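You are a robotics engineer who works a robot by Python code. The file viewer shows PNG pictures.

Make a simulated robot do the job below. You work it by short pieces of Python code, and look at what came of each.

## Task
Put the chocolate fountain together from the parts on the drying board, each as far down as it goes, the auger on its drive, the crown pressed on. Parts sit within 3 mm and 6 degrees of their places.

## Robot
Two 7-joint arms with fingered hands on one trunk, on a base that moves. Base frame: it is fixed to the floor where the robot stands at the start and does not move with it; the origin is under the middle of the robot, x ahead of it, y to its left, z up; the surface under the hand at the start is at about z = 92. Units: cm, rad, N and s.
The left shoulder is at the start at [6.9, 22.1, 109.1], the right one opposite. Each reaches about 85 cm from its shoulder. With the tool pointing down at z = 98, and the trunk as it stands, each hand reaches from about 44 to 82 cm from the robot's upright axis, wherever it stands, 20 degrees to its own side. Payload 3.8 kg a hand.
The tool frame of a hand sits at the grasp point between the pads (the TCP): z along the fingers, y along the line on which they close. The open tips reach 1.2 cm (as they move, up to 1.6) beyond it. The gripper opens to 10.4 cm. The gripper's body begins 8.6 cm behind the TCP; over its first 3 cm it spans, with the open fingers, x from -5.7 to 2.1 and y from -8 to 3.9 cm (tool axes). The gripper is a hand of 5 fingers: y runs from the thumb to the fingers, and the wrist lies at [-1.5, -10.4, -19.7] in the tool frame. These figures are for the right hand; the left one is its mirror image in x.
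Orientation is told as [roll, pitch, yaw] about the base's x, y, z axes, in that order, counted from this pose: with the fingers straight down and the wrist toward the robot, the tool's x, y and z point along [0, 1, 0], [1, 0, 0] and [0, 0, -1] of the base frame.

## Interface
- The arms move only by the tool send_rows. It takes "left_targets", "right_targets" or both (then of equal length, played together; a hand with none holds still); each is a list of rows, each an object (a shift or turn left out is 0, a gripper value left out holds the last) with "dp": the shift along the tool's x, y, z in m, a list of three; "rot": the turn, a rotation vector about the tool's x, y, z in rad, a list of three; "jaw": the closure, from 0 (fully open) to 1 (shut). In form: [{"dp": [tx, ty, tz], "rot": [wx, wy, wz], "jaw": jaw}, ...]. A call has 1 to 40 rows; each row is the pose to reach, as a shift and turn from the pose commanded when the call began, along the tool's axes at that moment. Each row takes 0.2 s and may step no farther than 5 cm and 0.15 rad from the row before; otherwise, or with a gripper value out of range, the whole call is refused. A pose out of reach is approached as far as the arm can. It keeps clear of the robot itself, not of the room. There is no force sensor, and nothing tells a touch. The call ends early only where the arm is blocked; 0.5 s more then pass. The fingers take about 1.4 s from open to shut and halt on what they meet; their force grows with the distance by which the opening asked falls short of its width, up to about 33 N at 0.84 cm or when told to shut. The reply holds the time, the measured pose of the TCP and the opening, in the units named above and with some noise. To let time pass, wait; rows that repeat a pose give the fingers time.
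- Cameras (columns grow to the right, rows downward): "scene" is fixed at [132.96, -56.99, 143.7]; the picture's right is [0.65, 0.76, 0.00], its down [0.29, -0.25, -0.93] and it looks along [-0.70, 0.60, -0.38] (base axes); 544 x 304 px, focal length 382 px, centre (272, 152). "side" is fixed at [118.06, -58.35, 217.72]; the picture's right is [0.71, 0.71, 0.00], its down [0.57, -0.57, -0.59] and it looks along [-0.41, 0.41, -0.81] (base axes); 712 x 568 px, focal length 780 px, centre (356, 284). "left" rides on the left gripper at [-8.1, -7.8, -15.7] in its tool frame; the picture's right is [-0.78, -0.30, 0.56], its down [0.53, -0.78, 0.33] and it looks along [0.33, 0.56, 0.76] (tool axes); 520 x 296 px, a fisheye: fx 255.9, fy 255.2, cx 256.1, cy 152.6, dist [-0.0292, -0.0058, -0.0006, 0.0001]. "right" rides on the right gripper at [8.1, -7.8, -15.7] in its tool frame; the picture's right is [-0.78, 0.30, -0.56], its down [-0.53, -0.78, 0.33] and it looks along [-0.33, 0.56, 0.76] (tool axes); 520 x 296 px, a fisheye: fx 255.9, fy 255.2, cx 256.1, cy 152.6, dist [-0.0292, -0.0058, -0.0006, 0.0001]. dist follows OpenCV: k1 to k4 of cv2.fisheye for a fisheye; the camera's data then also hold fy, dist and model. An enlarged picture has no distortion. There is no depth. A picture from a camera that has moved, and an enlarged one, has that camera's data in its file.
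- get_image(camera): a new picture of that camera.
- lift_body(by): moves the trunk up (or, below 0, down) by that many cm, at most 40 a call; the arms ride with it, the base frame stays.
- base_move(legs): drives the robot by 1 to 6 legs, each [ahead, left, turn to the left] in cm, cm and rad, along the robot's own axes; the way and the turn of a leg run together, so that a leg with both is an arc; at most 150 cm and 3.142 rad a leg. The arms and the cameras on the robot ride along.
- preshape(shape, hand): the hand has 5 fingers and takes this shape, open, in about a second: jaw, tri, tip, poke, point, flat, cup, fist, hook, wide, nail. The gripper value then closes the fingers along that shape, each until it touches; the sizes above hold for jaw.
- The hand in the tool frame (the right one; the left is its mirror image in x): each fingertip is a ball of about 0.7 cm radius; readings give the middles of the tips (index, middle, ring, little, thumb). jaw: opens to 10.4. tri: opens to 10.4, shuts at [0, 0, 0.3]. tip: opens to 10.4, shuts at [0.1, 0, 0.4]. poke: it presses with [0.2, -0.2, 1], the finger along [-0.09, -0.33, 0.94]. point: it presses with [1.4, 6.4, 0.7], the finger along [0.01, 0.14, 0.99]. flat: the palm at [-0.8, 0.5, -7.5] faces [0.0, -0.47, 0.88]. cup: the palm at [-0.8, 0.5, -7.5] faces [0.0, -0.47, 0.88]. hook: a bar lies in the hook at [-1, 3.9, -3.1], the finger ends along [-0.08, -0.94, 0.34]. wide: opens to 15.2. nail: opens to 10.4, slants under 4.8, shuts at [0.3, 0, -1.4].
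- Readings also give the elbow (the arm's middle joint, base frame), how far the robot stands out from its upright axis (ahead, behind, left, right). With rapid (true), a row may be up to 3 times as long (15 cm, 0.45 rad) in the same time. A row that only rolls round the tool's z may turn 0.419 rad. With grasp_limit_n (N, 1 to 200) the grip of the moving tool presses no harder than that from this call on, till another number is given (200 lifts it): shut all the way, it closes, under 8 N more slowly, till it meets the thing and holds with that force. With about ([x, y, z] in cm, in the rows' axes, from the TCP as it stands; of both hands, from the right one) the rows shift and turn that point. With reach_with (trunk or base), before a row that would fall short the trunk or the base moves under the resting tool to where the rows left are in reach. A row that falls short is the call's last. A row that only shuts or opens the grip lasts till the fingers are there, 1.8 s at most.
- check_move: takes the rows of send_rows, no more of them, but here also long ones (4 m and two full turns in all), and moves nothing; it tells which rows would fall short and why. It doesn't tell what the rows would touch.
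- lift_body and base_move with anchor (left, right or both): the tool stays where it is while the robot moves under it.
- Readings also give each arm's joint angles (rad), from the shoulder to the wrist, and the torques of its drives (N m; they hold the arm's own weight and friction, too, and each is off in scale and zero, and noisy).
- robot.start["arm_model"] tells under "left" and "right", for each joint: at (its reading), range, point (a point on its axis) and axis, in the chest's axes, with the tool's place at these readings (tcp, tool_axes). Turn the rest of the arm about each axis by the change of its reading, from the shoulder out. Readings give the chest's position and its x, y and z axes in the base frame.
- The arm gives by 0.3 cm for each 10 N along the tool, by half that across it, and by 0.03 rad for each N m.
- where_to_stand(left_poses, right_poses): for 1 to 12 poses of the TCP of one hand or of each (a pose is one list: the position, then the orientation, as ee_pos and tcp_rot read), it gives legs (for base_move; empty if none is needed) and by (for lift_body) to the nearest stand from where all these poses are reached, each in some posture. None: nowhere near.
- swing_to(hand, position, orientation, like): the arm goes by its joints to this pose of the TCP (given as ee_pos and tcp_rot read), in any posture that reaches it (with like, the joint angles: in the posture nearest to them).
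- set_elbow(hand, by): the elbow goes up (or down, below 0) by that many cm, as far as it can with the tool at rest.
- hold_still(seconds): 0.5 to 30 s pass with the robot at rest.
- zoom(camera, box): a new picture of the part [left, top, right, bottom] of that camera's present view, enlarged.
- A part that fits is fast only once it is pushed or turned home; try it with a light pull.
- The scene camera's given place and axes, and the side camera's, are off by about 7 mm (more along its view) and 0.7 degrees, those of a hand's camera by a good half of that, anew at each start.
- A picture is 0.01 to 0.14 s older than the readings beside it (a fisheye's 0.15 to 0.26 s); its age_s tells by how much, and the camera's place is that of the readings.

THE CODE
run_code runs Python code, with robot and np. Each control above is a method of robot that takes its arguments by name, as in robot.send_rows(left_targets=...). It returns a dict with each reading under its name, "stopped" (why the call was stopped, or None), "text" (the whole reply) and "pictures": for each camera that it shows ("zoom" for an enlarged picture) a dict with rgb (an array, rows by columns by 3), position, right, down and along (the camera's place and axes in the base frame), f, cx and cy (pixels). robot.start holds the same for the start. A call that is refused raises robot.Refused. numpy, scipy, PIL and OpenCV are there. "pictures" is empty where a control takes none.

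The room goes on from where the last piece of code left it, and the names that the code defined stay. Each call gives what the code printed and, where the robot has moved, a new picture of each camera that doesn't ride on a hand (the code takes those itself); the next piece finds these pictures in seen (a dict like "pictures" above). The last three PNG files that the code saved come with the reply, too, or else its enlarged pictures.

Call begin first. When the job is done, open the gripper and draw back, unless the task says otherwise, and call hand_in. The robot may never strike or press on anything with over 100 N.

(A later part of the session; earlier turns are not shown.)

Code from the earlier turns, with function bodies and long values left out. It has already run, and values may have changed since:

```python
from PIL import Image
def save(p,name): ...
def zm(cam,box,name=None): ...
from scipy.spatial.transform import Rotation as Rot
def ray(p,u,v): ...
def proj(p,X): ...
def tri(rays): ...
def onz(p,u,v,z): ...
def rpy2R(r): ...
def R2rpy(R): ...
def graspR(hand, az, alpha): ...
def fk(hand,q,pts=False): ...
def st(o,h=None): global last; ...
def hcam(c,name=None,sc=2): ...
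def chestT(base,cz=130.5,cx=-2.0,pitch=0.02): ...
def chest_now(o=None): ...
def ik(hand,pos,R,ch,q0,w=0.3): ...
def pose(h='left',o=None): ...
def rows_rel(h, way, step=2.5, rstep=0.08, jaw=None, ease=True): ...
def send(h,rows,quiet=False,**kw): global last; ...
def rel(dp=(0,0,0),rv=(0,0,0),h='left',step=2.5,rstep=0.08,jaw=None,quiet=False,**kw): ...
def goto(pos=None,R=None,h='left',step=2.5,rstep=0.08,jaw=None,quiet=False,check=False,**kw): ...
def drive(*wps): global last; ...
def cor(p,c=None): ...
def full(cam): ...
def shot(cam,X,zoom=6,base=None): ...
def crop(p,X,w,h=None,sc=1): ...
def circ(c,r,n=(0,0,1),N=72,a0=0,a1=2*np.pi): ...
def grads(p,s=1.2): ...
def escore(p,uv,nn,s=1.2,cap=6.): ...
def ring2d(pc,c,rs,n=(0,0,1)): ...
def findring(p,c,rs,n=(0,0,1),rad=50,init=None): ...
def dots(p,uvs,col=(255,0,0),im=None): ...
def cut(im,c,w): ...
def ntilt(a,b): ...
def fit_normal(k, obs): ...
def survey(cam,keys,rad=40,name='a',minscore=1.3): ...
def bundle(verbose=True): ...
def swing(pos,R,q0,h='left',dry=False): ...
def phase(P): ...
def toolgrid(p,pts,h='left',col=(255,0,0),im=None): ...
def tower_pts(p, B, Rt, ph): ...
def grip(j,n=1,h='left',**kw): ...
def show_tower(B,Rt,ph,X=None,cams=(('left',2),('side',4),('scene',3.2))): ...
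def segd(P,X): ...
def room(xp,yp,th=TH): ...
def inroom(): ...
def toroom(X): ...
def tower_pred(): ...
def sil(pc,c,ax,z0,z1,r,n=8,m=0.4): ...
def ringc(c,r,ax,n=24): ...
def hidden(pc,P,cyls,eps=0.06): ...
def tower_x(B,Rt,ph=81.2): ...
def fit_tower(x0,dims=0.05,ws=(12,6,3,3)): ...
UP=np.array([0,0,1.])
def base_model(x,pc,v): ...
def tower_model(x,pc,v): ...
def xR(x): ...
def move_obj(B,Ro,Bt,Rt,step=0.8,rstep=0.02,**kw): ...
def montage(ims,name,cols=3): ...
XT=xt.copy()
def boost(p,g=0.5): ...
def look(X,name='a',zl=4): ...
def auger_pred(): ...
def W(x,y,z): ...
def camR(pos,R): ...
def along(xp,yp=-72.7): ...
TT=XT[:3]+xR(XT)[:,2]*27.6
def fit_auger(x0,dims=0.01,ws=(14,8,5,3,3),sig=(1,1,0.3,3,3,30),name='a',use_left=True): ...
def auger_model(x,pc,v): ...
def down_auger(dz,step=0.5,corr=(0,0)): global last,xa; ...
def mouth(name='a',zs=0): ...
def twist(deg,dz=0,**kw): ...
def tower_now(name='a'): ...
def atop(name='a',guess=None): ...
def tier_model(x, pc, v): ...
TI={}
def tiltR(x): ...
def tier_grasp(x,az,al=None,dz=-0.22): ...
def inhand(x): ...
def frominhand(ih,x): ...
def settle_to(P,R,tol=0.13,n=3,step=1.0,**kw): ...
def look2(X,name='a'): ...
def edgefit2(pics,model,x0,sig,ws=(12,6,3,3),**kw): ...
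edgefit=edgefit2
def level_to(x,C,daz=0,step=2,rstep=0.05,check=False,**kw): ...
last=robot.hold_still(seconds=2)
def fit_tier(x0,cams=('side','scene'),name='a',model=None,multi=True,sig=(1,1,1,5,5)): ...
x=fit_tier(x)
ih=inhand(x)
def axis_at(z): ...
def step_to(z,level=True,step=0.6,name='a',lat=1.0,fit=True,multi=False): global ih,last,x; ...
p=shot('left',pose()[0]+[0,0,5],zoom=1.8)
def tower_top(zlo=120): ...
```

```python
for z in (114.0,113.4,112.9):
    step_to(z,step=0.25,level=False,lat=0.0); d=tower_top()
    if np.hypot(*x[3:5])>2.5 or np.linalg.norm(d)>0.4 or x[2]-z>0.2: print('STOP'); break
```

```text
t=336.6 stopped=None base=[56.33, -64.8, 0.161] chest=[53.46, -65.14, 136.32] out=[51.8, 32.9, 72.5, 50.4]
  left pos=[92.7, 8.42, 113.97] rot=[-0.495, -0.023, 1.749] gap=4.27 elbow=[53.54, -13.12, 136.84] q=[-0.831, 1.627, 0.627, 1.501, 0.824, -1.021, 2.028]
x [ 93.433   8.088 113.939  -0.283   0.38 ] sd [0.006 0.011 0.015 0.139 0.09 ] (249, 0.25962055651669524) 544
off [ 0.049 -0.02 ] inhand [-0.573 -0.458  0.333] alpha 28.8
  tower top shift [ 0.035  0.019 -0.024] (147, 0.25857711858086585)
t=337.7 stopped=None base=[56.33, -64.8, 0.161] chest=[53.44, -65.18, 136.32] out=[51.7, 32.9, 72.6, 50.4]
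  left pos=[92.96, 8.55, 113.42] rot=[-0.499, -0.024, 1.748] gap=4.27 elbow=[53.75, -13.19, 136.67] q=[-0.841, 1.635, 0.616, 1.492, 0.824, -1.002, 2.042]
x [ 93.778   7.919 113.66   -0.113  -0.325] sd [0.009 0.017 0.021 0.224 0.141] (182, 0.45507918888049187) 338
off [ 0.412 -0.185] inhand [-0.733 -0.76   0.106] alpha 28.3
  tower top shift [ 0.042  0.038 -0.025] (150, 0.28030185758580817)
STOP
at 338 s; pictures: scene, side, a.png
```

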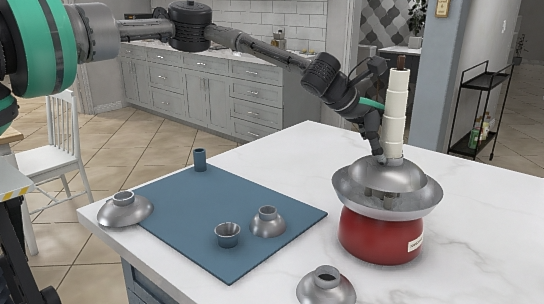

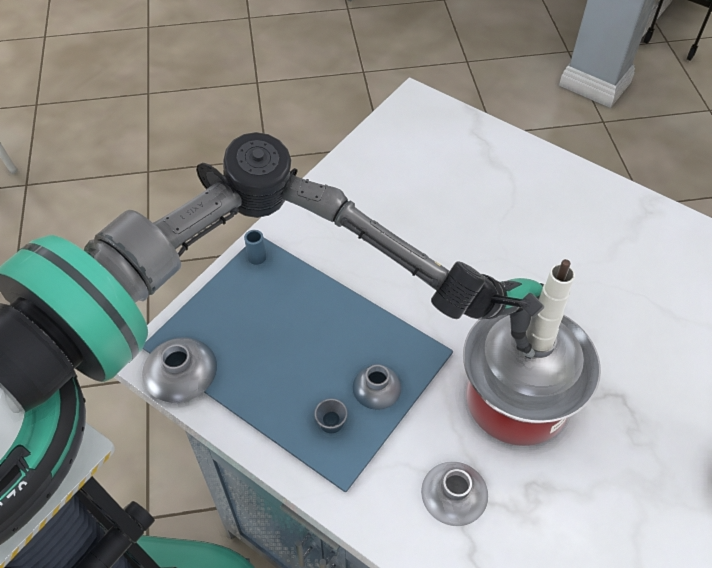

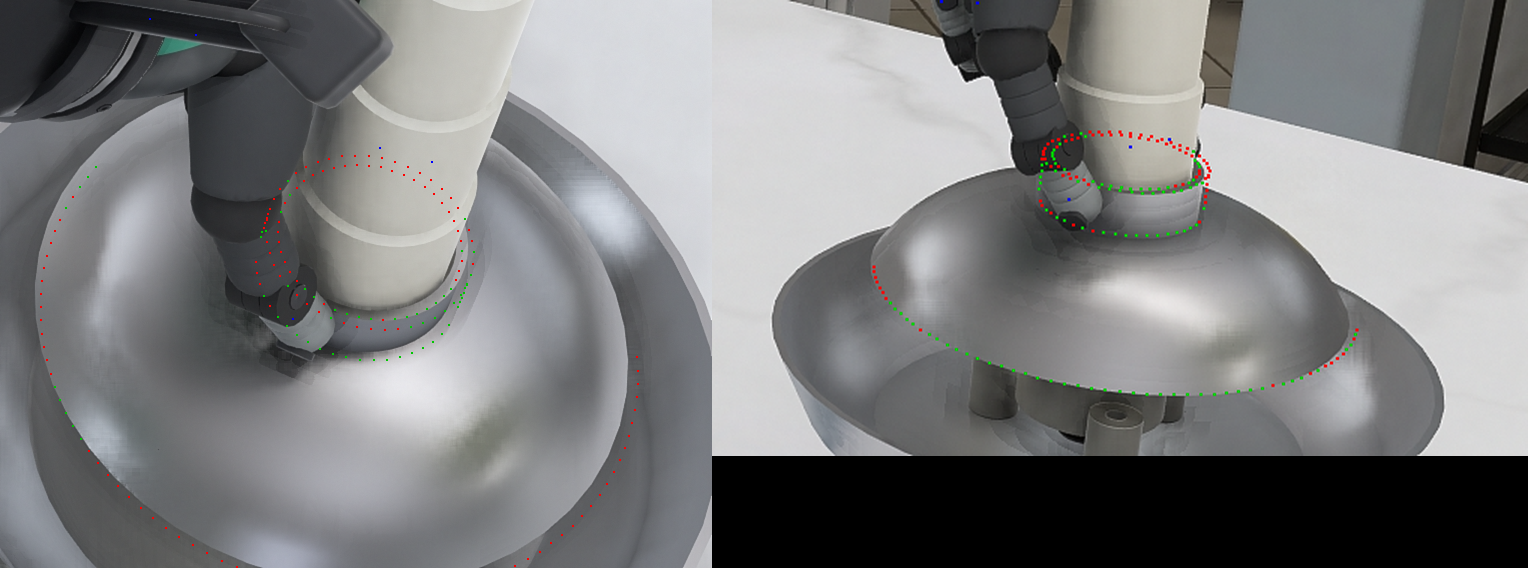

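```python
def onaxis(z,x): return np.r_[axis_at(z),0,0,x[5:]]
x=fit_tier(onaxis(113.45,x),multi=True); ih=inhand(x)
rel([0,0,-0.5],step=0.17)
x=fit_tier(onaxis(113.2,x),multi=True); tower_top()
```

```text
x [ 93.454   8.182 113.468  -0.549   0.601] sd [0.007 0.011 0.015 0.142 0.093] (248, 0.25952336567219675) 552
t=338.5 stopped=None base=[56.33, -64.8, 0.161] chest=[53.45, -65.26, 136.35] out=[51.6, 32.9, 72.5, 50.5]
  left pos=[92.88, 8.58, 113.44] rot=[-0.499, -0.025, 1.748] gap=4.32 elbow=[53.75, -13.19, 136.67] q=[-0.845, 1.635, 0.613, 1.492, 0.82, -0.997, 2.051]
x [ 93.434   8.125 113.451  -0.369   0.394] sd [0.007 0.012 0.016 0.145 0.091] (251, 0.25608515448388836) 554
  tower top shift [ 0.043 -0.027 -0.014] (150, 0.26391105775973367)
at 338 s; pictures: scene, side, a.png
```

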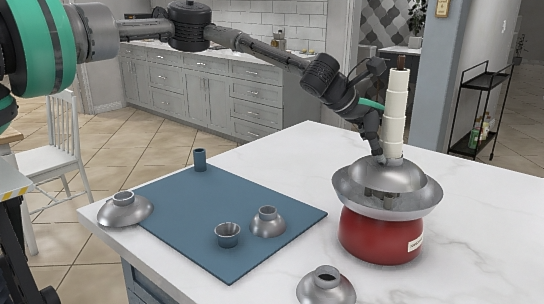

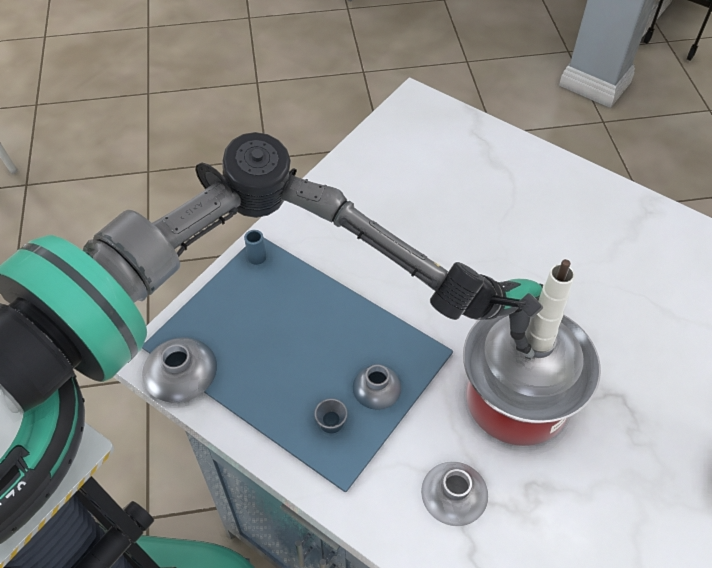

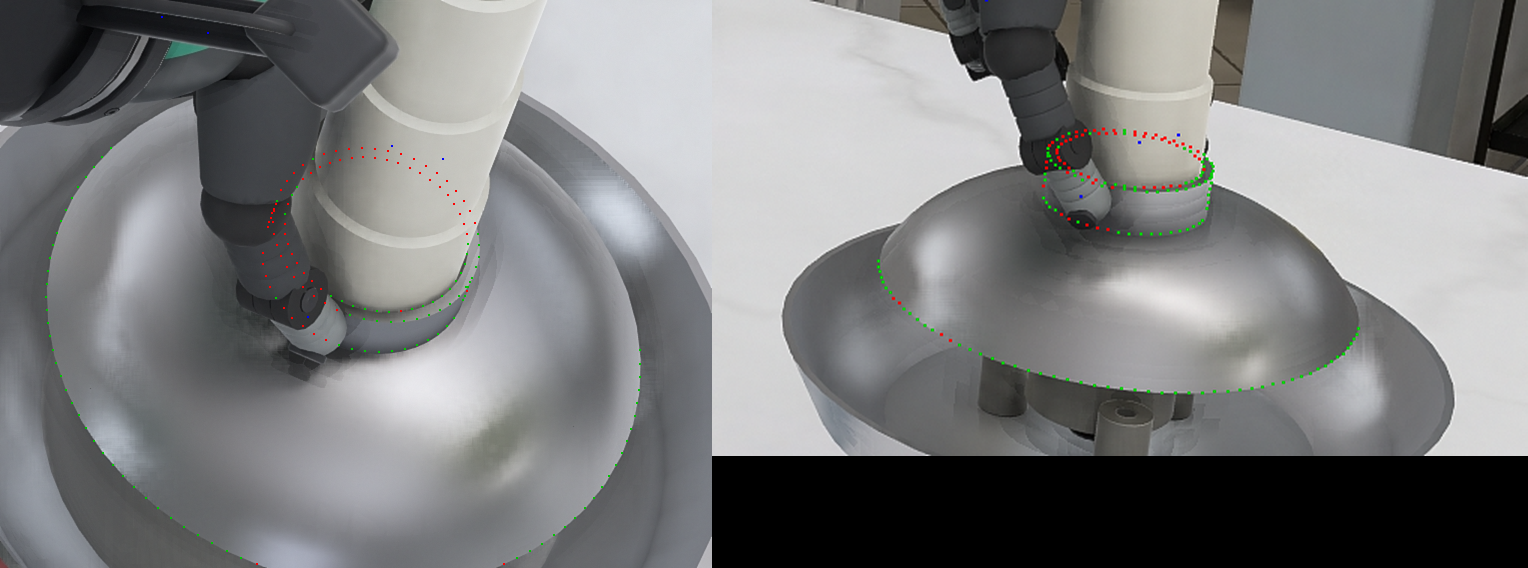

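```python
def release_back(j=0.25,lift=0.4):
    rel([0,0,lift],step=0.2,quiet=True); grip(j)
    P,R=pose(); h=np.r_[R[:2,2],0]; h/=np.linalg.norm(h)
    send('left',rows_rel('left',[(-h*1.5+UP*2,np.eye(3)),(-h*8+UP*7,np.eye(3)),(-h*16+UP*9,np.eye(3))],1.5))
release_back()
x=fit_tier(onaxis(113.45,x),multi=True); SEAT={'t1':x.copy()}; tower_top()
st(robot.set_elbow(hand='left',by=-16),'left')
```

```text
gap 8.02 [[-0.8, 4.58, 0.4], [0.85, 4.51, 0.37], [2.56, -0.75, -5.64], [3.77, -0.9, -6.2], [-0.01, -4.72, 0.32]] None
t=344.8 stopped=None base=[56.33, -64.8, 0.161] chest=[53.51, -65.06, 136.33] out=[51.7, 32.9, 72.5, 50.4]
  left pos=[77.28, 4.86, 122.33] rot=[-0.497, -0.023, 1.751] gap=8.02 elbow=[41.05, -18.91, 124.43] q=[-0.728, 0.956, 1.162, 2.023, 0.667, -1.482, 1.496]
x [ 93.464   8.088 113.473  -0.125   0.703] sd [0.006 0.01  0.014 0.14  0.09 ] (293, 0.25153090067805317) 659
  tower top shift [ 0.048 -0.033 -0.015] (154, 0.2532861242217153)
t=346.7 stopped=None base=[56.34, -64.8, 0.161] chest=[53.62, -65.12, 136.13] out=[51.8, 32.9, 72.5, 50.3]
  left pos=[77.34, 4.89, 122.16] rot=[-0.497, -0.023, 1.75] gap=8.02 elbow=[56.54, -24.67, 113.33] q=[0.15, 0.56, 0.925, 2.021, 0.129, -1.745, 0.892]
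at 347 s; pictures: scene, side, a.png
```

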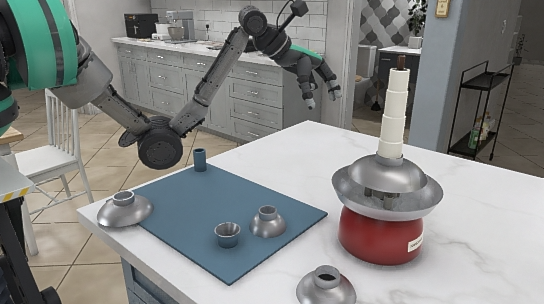

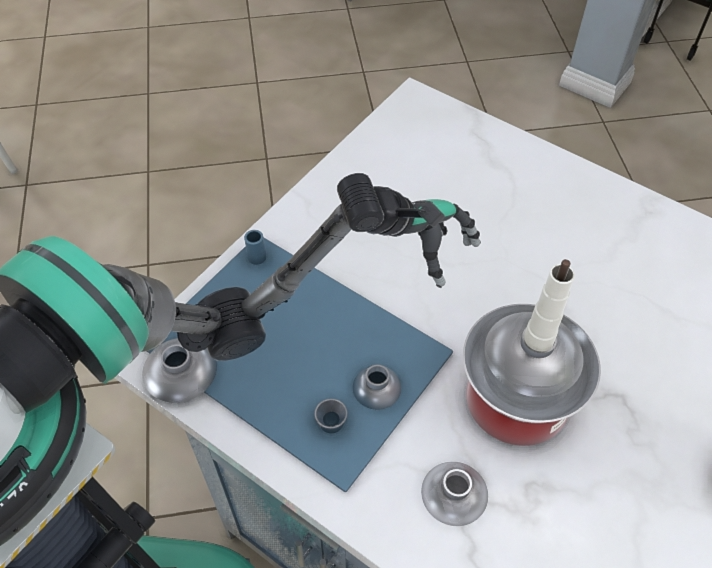

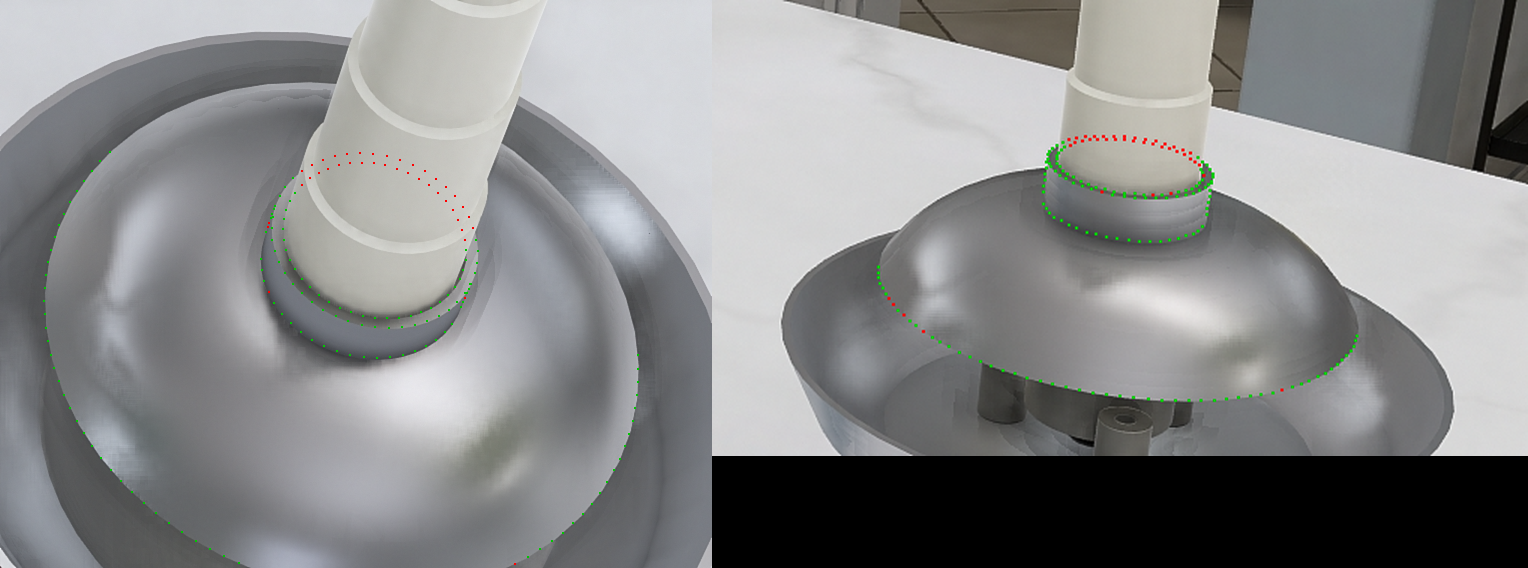

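```python
along(-8)
for az in (-20,0,15):
    P,R=tier_grasp(TI['t2'],az); swing(P,R,[0.3,0.2,0.3,1.7,0,-1.2,1.2],dry=True)
    print(goto(P+[0,0,15],R,check=True).split('\n')[0])
```

```text
t=349.3 stopped=None base=[25.31, -69.44, 0.167] chest=[22.68, -70.08, 136.15] out=[51.5, 34.8, 72.5, 50.3]
  left pos=[46.14, 0.03, 122.27] rot=[-0.498, -0.025, 1.751] gap=8.02 elbow=[25.28, -29.5, 112.99] q=[0.148, 0.562, 0.925, 2.021, 0.131, -1.745, 0.894]
  right pos=[73.83, -86.85, 148.17] rot=[0.001, -0.303, 0.005] gap=10.35 elbow=[54.58, -107.67, 137.39] q=[1.51, 0.817, -0.546, 1.969, -2.218, 2.011, -2.379]
[ 14.214 -72.529   0.167]
t=351.9 stopped=None base=[4.17, -72.97, 0.159] chest=[1.51, -73.48, 136.16] out=[51.9, 36.7, 72.5, 50.4]
  left pos=[25.5, -3.51, 122.35] rot=[-0.495, -0.024, 1.747] gap=8.02 elbow=[4.31, -32.72, 113.17] q=[0.148, 0.562, 0.925, 2.021, 0.131, -1.745, 0.894]
  right pos=[52.77, -90.68, 148.09] rot=[0.001, -0.302, -0.004] gap=10.35 elbow=[33.16, -111.28, 137.59] q=[1.508, 0.817, -0.546, 1.969, -2.218, 2.011, -2.379]
[ -7.218 -72.732   0.159]
ik err 0.00 marg 0.55 [-0.16  0.44  0.03  1.96 -0.03 -1.12  1.44] elbow [ -1. -39. 110.]
every row is in reach
ik err 0.00 marg 0.59 [-0.06  0.25 -0.02  1.92 -0.38 -1.34  1.68] elbow [  2. -44. 108.]
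every row is in reach
ik err 0.00 marg 0.52 [ 0.03  0.12 -0.04  1.84 -0.6  -1.49  1.84] elbow [  5. -47. 107.]
every row is in reach
at 352 s; pictures: scene, side
```

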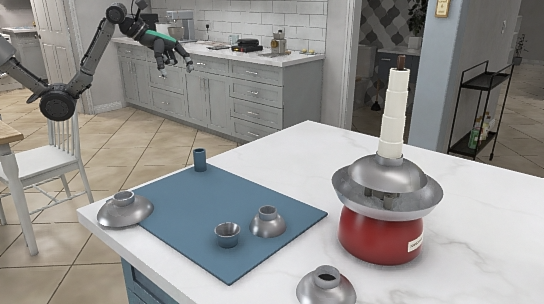

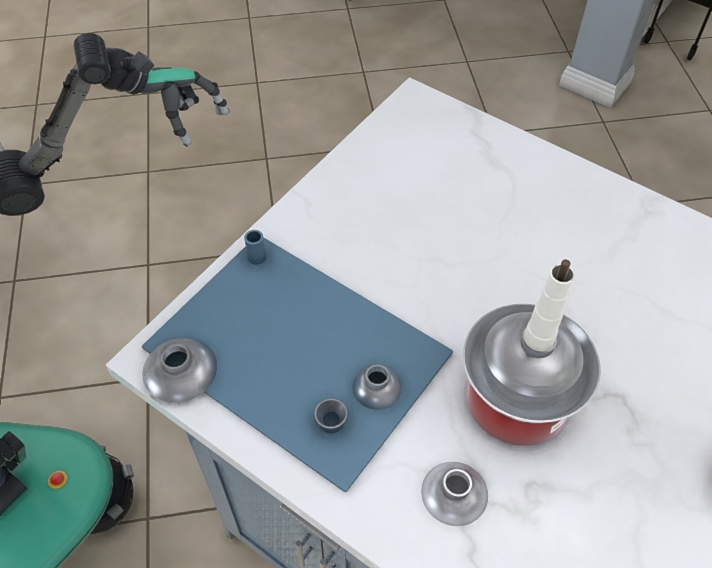

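```python
def approach(k,az,dz=-0.27,al=None):
    global x
    x=fit_tier(TI[k],name=None)
    P,R=tier_grasp(x,az,al,dz); ro=x[5]; j=lambda gap:float(np.clip(1-gap/10.35,0,1))
    t=goto(P+[0,0,14],R,check=True).split('\n')[0]
    if 'short' in t: print(t); return
    goto(P+[0,0,14],R,jaw=j(2*ro+2.4))
    goto(P+[0,0,3],R,step=1.5,quiet=True)
    settle_to(P,R,step=0.7)
    grip(j(2*ro+0.8)); look2(x[:3])
approach('t2',0)
```

```text
x [ 45.524 -30.911  97.552  -0.057  -0.09 ] sd [0.01  0.005 0.013 0.095 0.138] (369, 0.22179110589366902) 839
t=355.8 stopped=None base=[4.16, -72.97, 0.159] chest=[1.26, -73.55, 136.2] out=[51.7, 36.8, 43.0, 50.3]
  left pos=[45.06, -30.71, 111.26] rot=[-0.524, -0.002, 1.576] gap=7.59 elbow=[7.28, -43.53, 108.53] q=[0.129, 0.222, 0.052, 2.161, -0.346, -1.696, 1.428]
err [-0.12  -0.021  0.122] rot err [ 0.057 -0.067  0.275]
t=359.9 stopped=None base=[4.16, -72.98, 0.159] chest=[1.26, -73.56, 136.2] out=[51.7, 36.8, 42.7, 50.4]
  left pos=[45.47, -30.89, 97.16] rot=[-0.524, 0.002, 1.566] gap=7.59 elbow=[1.86, -44.71, 107.61] q=[-0.061, 0.213, 0.002, 1.915, -0.4, -1.319, 1.651]
gap 5.82 [[-0.81, 3.6, 0.42], [0.93, 3.63, 0.36], [2.49, -0.64, -5.6], [3.62, -0.74, -6.28], [-0.04, -3.95, 0.27]] None
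at 361 s; pictures: scene, side, a.png
```

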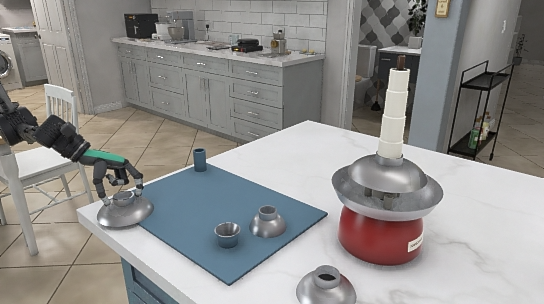

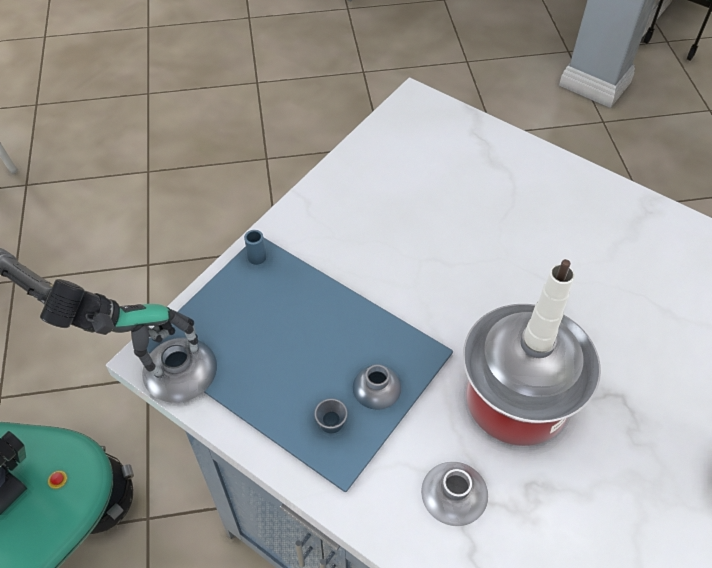

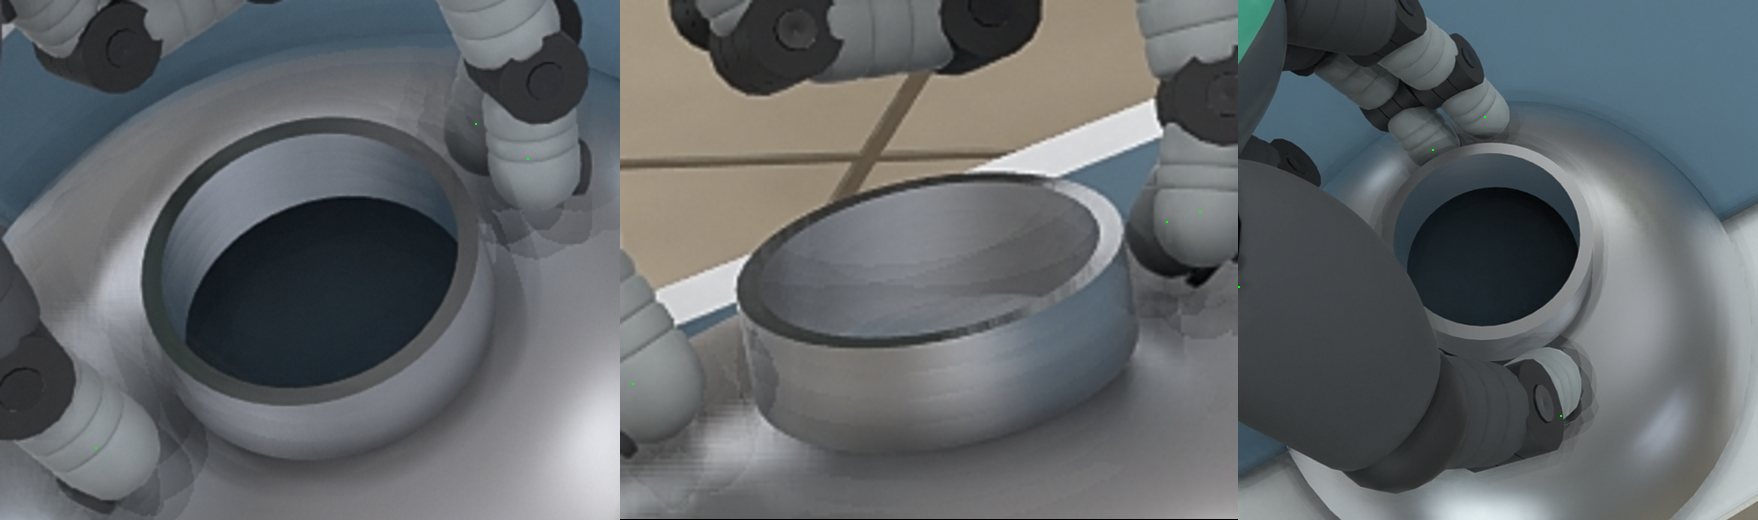

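```python
def take(shift=0.25,force=14,lift=3):
    global x,ih
    rel(pose()[1][:,1]*shift,quiet=True)
    grip(1.0,grasp_limit_n=5); grip(1.0,2,grasp_limit_n=force)
    ih=inhand(x)
    rel([0,0,lift],step=0.6); print(last['left_fingertips'])
    x=fit_tier(frominhand(ih,x),name='b'); ih=inhand(x); print(ih)
    look2(x[:3])
take(0.3)
```

```text
gap 4.62 [[-0.75, 2.5, 0.37], [0.78, 3.02, 0.38], [2.49, -0.64, -5.6], [3.62, -0.74, -6.28], [-0.03, -3.48, 0.31]] None
gap 4.38 [[-0.93, 2.47, 0.37], [0.78, 2.48, 0.43], [2.49, -0.64, -5.6], [3.62, -0.74, -6.28], [0.0, -3.76, 0.31]] None
t=365.8 stopped=None base=[4.15, -72.97, 0.159] chest=[1.27, -73.55, 136.18] out=[51.8, 36.8, 41.8, 50.3]
  left pos=[45.61, -30.55, 100.29] rot=[-0.528, 0.001, 1.573] gap=3.62 elbow=[2.65, -43.91, 107.43] q=[-0.031, 0.23, 0.012, 1.972, -0.372, -1.396, 1.62]
[[-0.77, 1.81, 0.3], [0.94, 2.34, 0.49], [2.52, -0.56, -6.47], [3.66, -0.55, -7.03], [0.0, -3.32, 0.3]]
x [ 45.763 -30.939 100.069  -5.377   9.068] sd [0.011 0.006 0.013 0.121 0.131] (347, 0.241427895159647) 777
(array([-0.02 , -0.39 ,  0.268]), array([-0.631,  0.092, -0.77 ]))
at 366 s; pictures: scene, side, b.png, a.png
```

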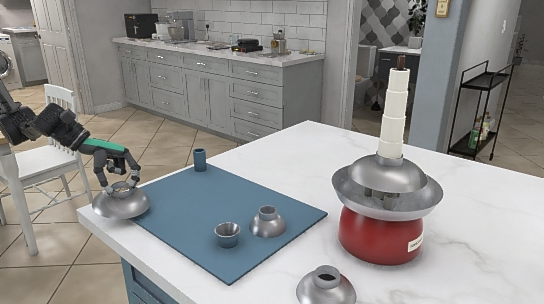

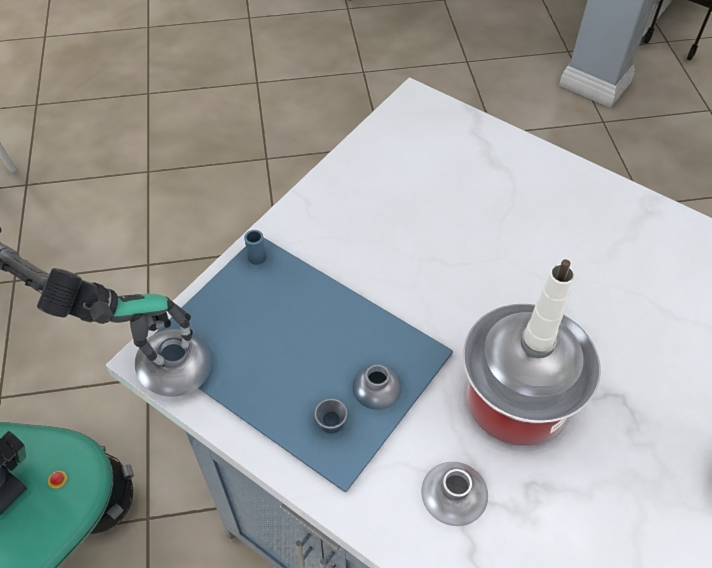

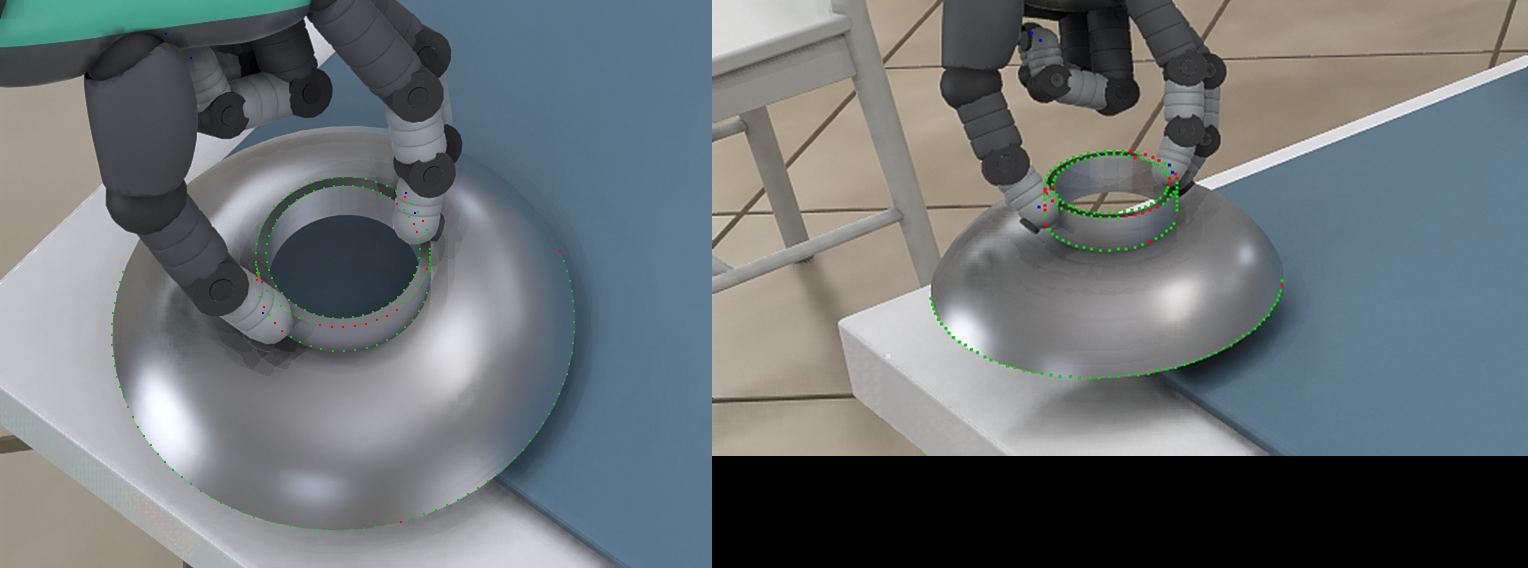

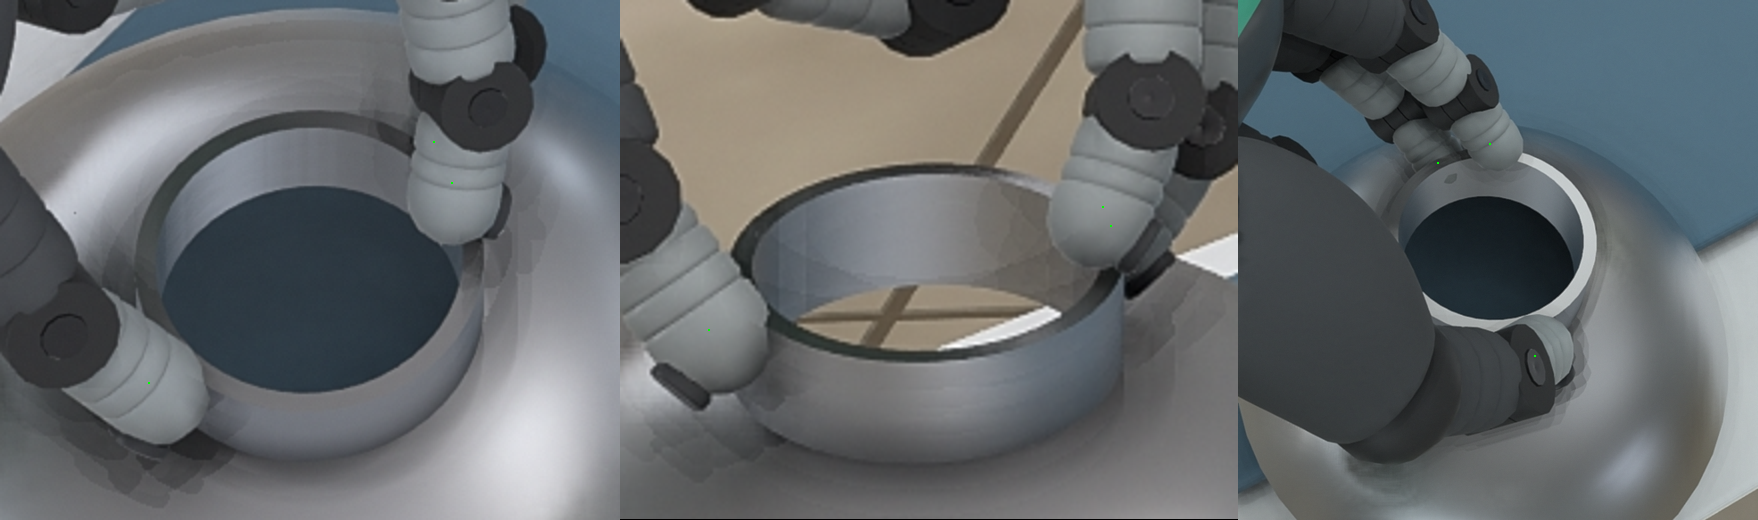

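```python
level_to(x,[48.5,-25.5,99.2],step=0.8,rstep=0.025)
x=fit_tier(frominhand(ih,x),name=None); ih=inhand(x)
level_to(x,[x[0],x[1],97.6],step=0.3,rstep=0.015)
x=fit_tier(frominhand(ih,x),name=None)
grip(0.27)
rel([0,0,4],step=1,quiet=True)
x=fit_tier(np.r_[x[:2],97.56,0,0,x[5:]]); TI['t2']=x.copy()
```

```text
t=368.2 stopped=None base=[4.16, -72.98, 0.159] chest=[1.27, -73.55, 136.18] out=[53.2, 36.8, 46.6, 50.3]
  left pos=[48.18, -25.2, 99.5] rot=[-0.679, -0.092, 1.576] gap=3.54 elbow=[2.83, -42.86, 108.22] q=[-0.03, 0.271, 0.068, 1.827, -0.419, -1.108, 1.719]
x [ 48.369 -25.533  99.259   1.198   0.774] sd [0.01  0.006 0.014 0.104 0.131] (358, 0.21173970192432484) 836
t=370.0 stopped=None base=[4.15, -72.97, 0.159] chest=[1.26, -73.55, 136.18] out=[53.1, 36.8, 46.7, 50.3]
  left pos=[48.27, -25.18, 97.73] rot=[-0.701, -0.074, 1.578] gap=3.56 elbow=[2.07, -43.16, 107.85] q=[-0.045, 0.258, 0.077, 1.791, -0.426, -1.045, 1.754]
x [ 48.339 -25.529  97.606   0.609  -0.208] sd [0.01  0.006 0.014 0.103 0.144] (368, 0.24541613362673464) 720
gap 7.57 [[-0.83, 4.41, 0.45], [0.9, 4.5, 0.42], [2.51, -0.67, -5.62], [3.75, -0.8, -6.3], [0.08, -4.61, 0.29]] None
x [ 48.352 -25.525  97.542  -0.072  -0.108] sd [0.009 0.005 0.013 0.096 0.128] (378, 0.22804017712543298) 866
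at 373 s; pictures: scene, side, a.png
```

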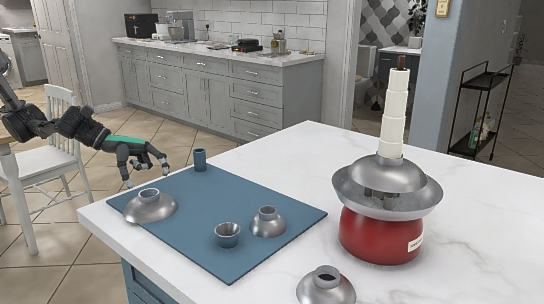

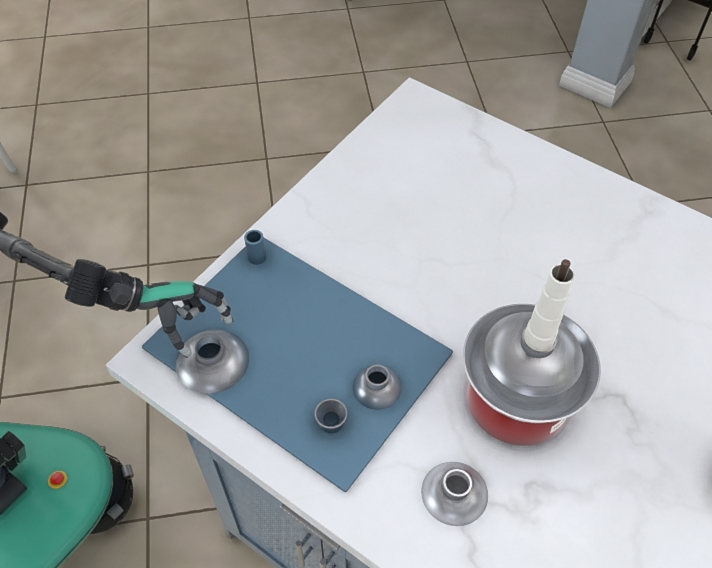

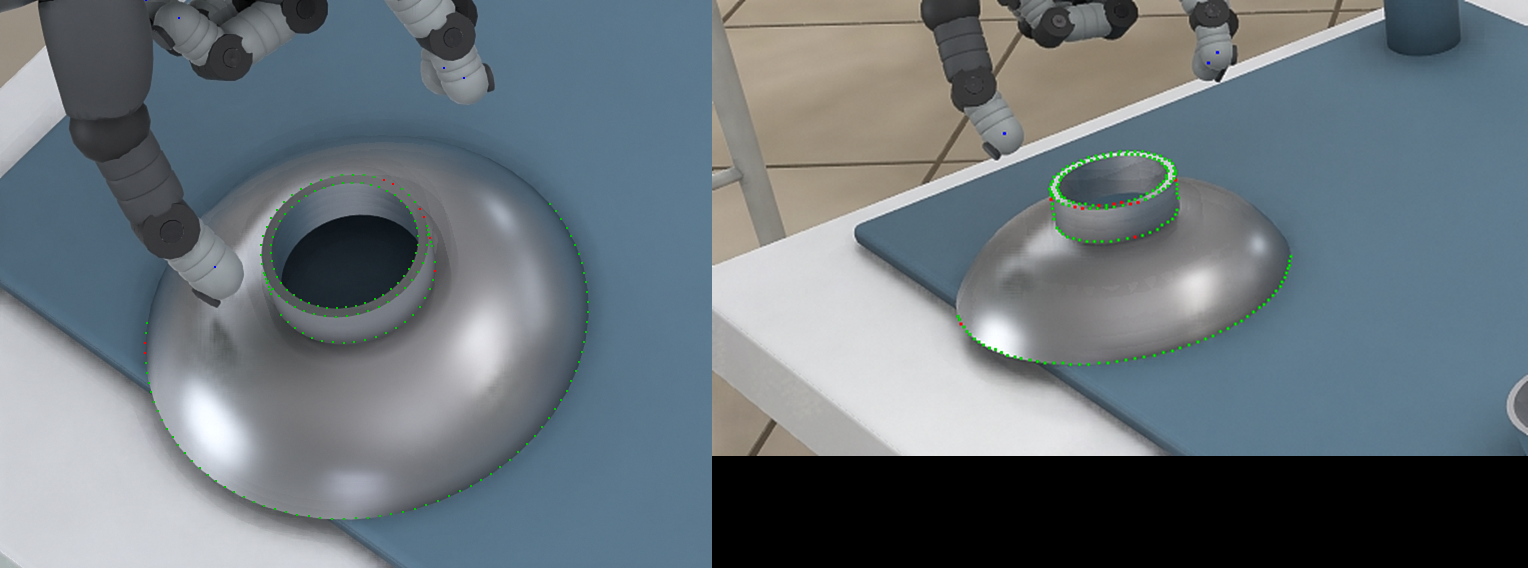

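```python
def look2(X,name='a'):
    ims=[]; P,R=pose()
    for c,sc in (('side',2),('scene',3)):
        p=shot(c,X); q=crop(p,X,760,520,sc); pc=cor(q); im=Image.fromarray(boost(q,0.8)['rgb'])
        for i in (0,1,4):
            t=P+R@last['left_fingertips'][i]; dots(q,proj(pc,np.vstack([circ(t,0.7,pc['position']-t,24),t])),(0,255,0) if i!=1 else (255,255,0),im)
        ims.append(im)
    montage(ims,name,3)
approach('t2',0,dz=-0.27,al=23)
P,R=pose(); print([round((P+R@last['left_fingertips'][i])[2]-x[2],2) for i in (0,1,4)])
```

```text
x [ 48.351 -25.524  97.539  -0.074  -0.062] sd [0.01  0.006 0.013 0.095 0.133] (383, 0.24030087954773677) 862
t=374.9 stopped=None base=[4.15, -72.98, 0.159] chest=[1.34, -73.32, 136.13] out=[53.7, 36.8, 47.5, 50.3]
  left pos=[48.44, -25.62, 111.32] rot=[-0.402, 0.007, 1.573] gap=7.42 elbow=[12.05, -39.33, 111.34] q=[0.332, 0.342, 0.054, 1.901, -0.229, -1.74, 1.368]
err [ 0.105 -0.115  0.119] rot err [-0.36  -0.201  0.045]
t=379.5 stopped=None base=[4.15, -72.98, 0.159] chest=[1.34, -73.32, 136.15] out=[53.5, 36.8, 47.7, 50.3]
  left pos=[48.11, -25.41, 97.15] rot=[-0.399, -0.005, 1.57] gap=7.42 elbow=[7.25, -41.26, 108.92] q=[0.14, 0.309, 0.014, 1.696, -0.29, -1.386, 1.55]
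gap 5.78 [[-0.81, 3.56, 0.41], [0.88, 3.63, 0.35], [2.49, -0.6, -5.53], [3.61, -0.84, -6.23], [-0.03, -3.58, 0.35]] None
[np.float64(-0.41), np.float64(-1.01), np.float64(-0.7)]
at 381 s; pictures: scene, side, a.png
```

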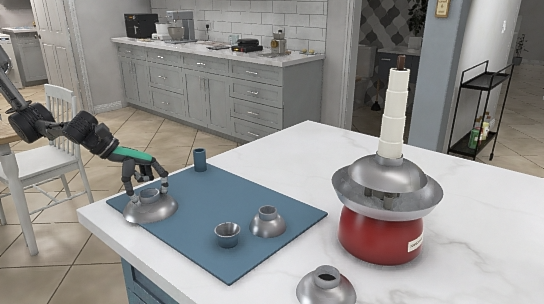

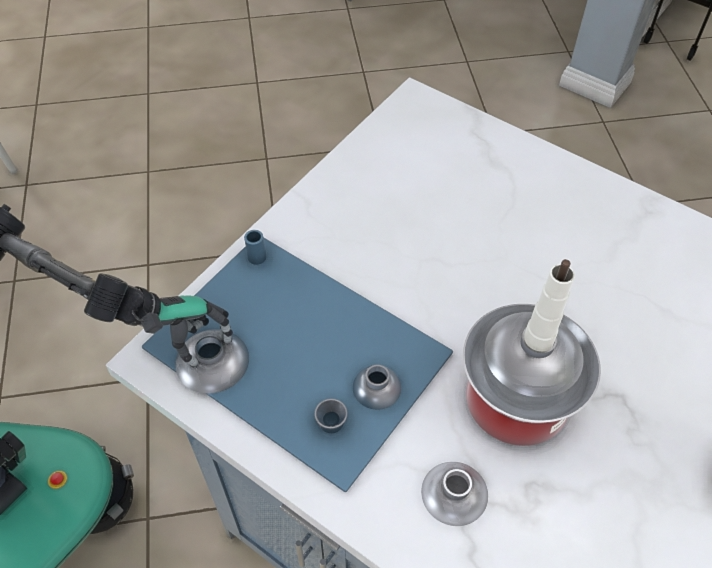

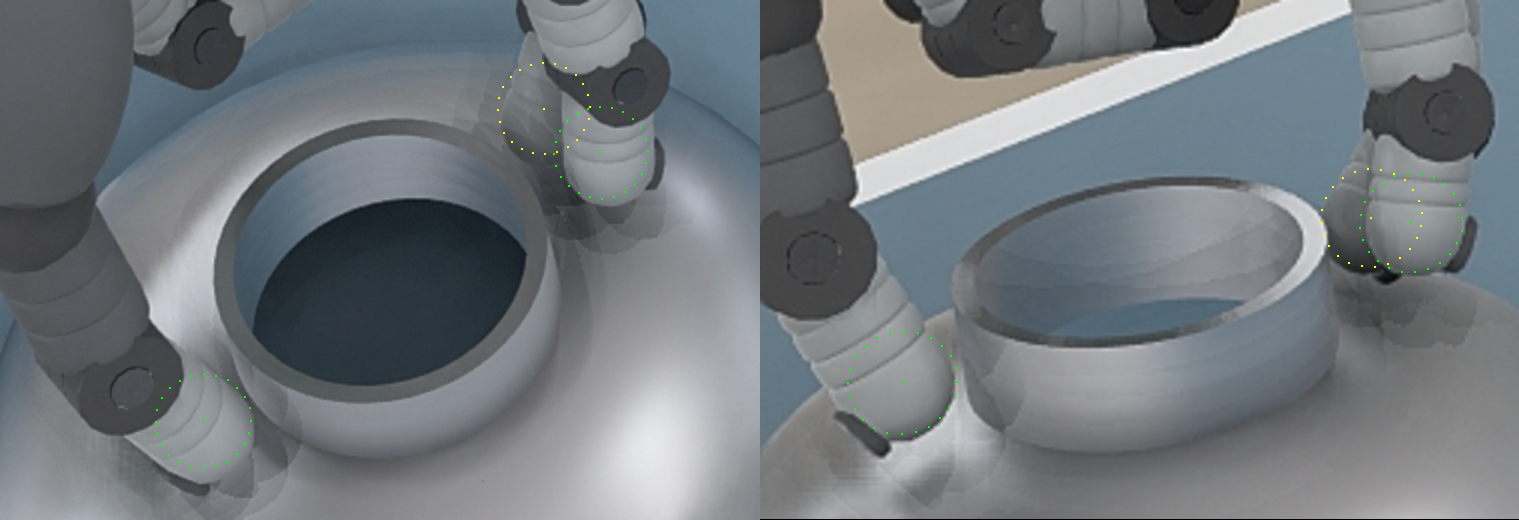

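```python
rel([0,0,0.07],quiet=True)
grip(1.0,grasp_limit_n=5); grip(1.0,4,grasp_limit_n=10)
st(last,'left'); P,R=pose(); print([round((P+R@last['left_fingertips'][i])[2]-x[2],2) for i in (0,1,4)])
x=fit_tier(x,name=None); ih=inhand(x); print(ih)
look2(x[:3],'b')
rel([0,0,1.5],step=0.4); print(last['left_fingertips'])
x=fit_tier(frominhand(ih,x),name=None); ih=inhand(x); print(ih)
look2(x[:3])
```

```text
gap 4.62 [[-0.84, 2.58, 0.43], [0.8, 2.78, 0.36], [2.49, -0.6, -5.53], [3.61, -0.84, -6.23], [0.06, -3.5, 0.21]] None
gap 4.17 [[-0.85, 2.29, 0.41], [0.73, 2.25, 0.45], [2.54, -0.7, -5.69], [3.61, -0.76, -6.44], [0.08, -3.68, 0.25]] None
t=383.6 stopped=None base=[4.15, -72.98, 0.159] chest=[1.3, -73.36, 136.15] out=[53.1, 36.8, 46.5, 50.4]
  left pos=[48.29, -25.47, 97.37] rot=[-0.399, -0.01, 1.571] gap=4.17 elbow=[7.25, -41.26, 108.92] q=[0.14, 0.311, 0.014, 1.702, -0.295, -1.388, 1.55]
[np.float64(-0.19), np.float64(-0.84), np.float64(-0.47)]
x [ 48.363 -26.089  97.542  -0.064  -0.103] sd [0.01  0.006 0.013 0.097 0.129] (377, 0.22999589770610088) 788
(array([-0.136, -0.617, -0.136]), array([-0.387,  0.011, -0.922]))
t=385.1 stopped=None base=[4.15, -72.97, 0.159] chest=[1.36, -73.31, 136.15] out=[53.2, 36.8, 46.6, 50.3]
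  left pos=[48.26, -25.29, 98.87] rot=[-0.4, -0.004, 1.575] gap=4.08 elbow=[7.24, -41.03, 108.83] q=[0.15, 0.312, 0.024, 1.73, -0.281, -1.422, 1.527]
[[-0.85, 2.29, 0.41], [0.89, 2.36, 0.38], [2.53, -0.51, -6.57], [3.76, -0.64, -6.99], [0.01, -3.48, 0.26]]
x [ 48.317 -25.932  98.847  -1.049  -1.237] sd [0.01  0.006 0.013 0.098 0.124] (373, 0.19056494463039136) 863
(array([-0.042, -0.642,  0.04 ]), array([-0.369,  0.022, -0.929]))
at 385 s; pictures: scene, side, b.png, a.png
```

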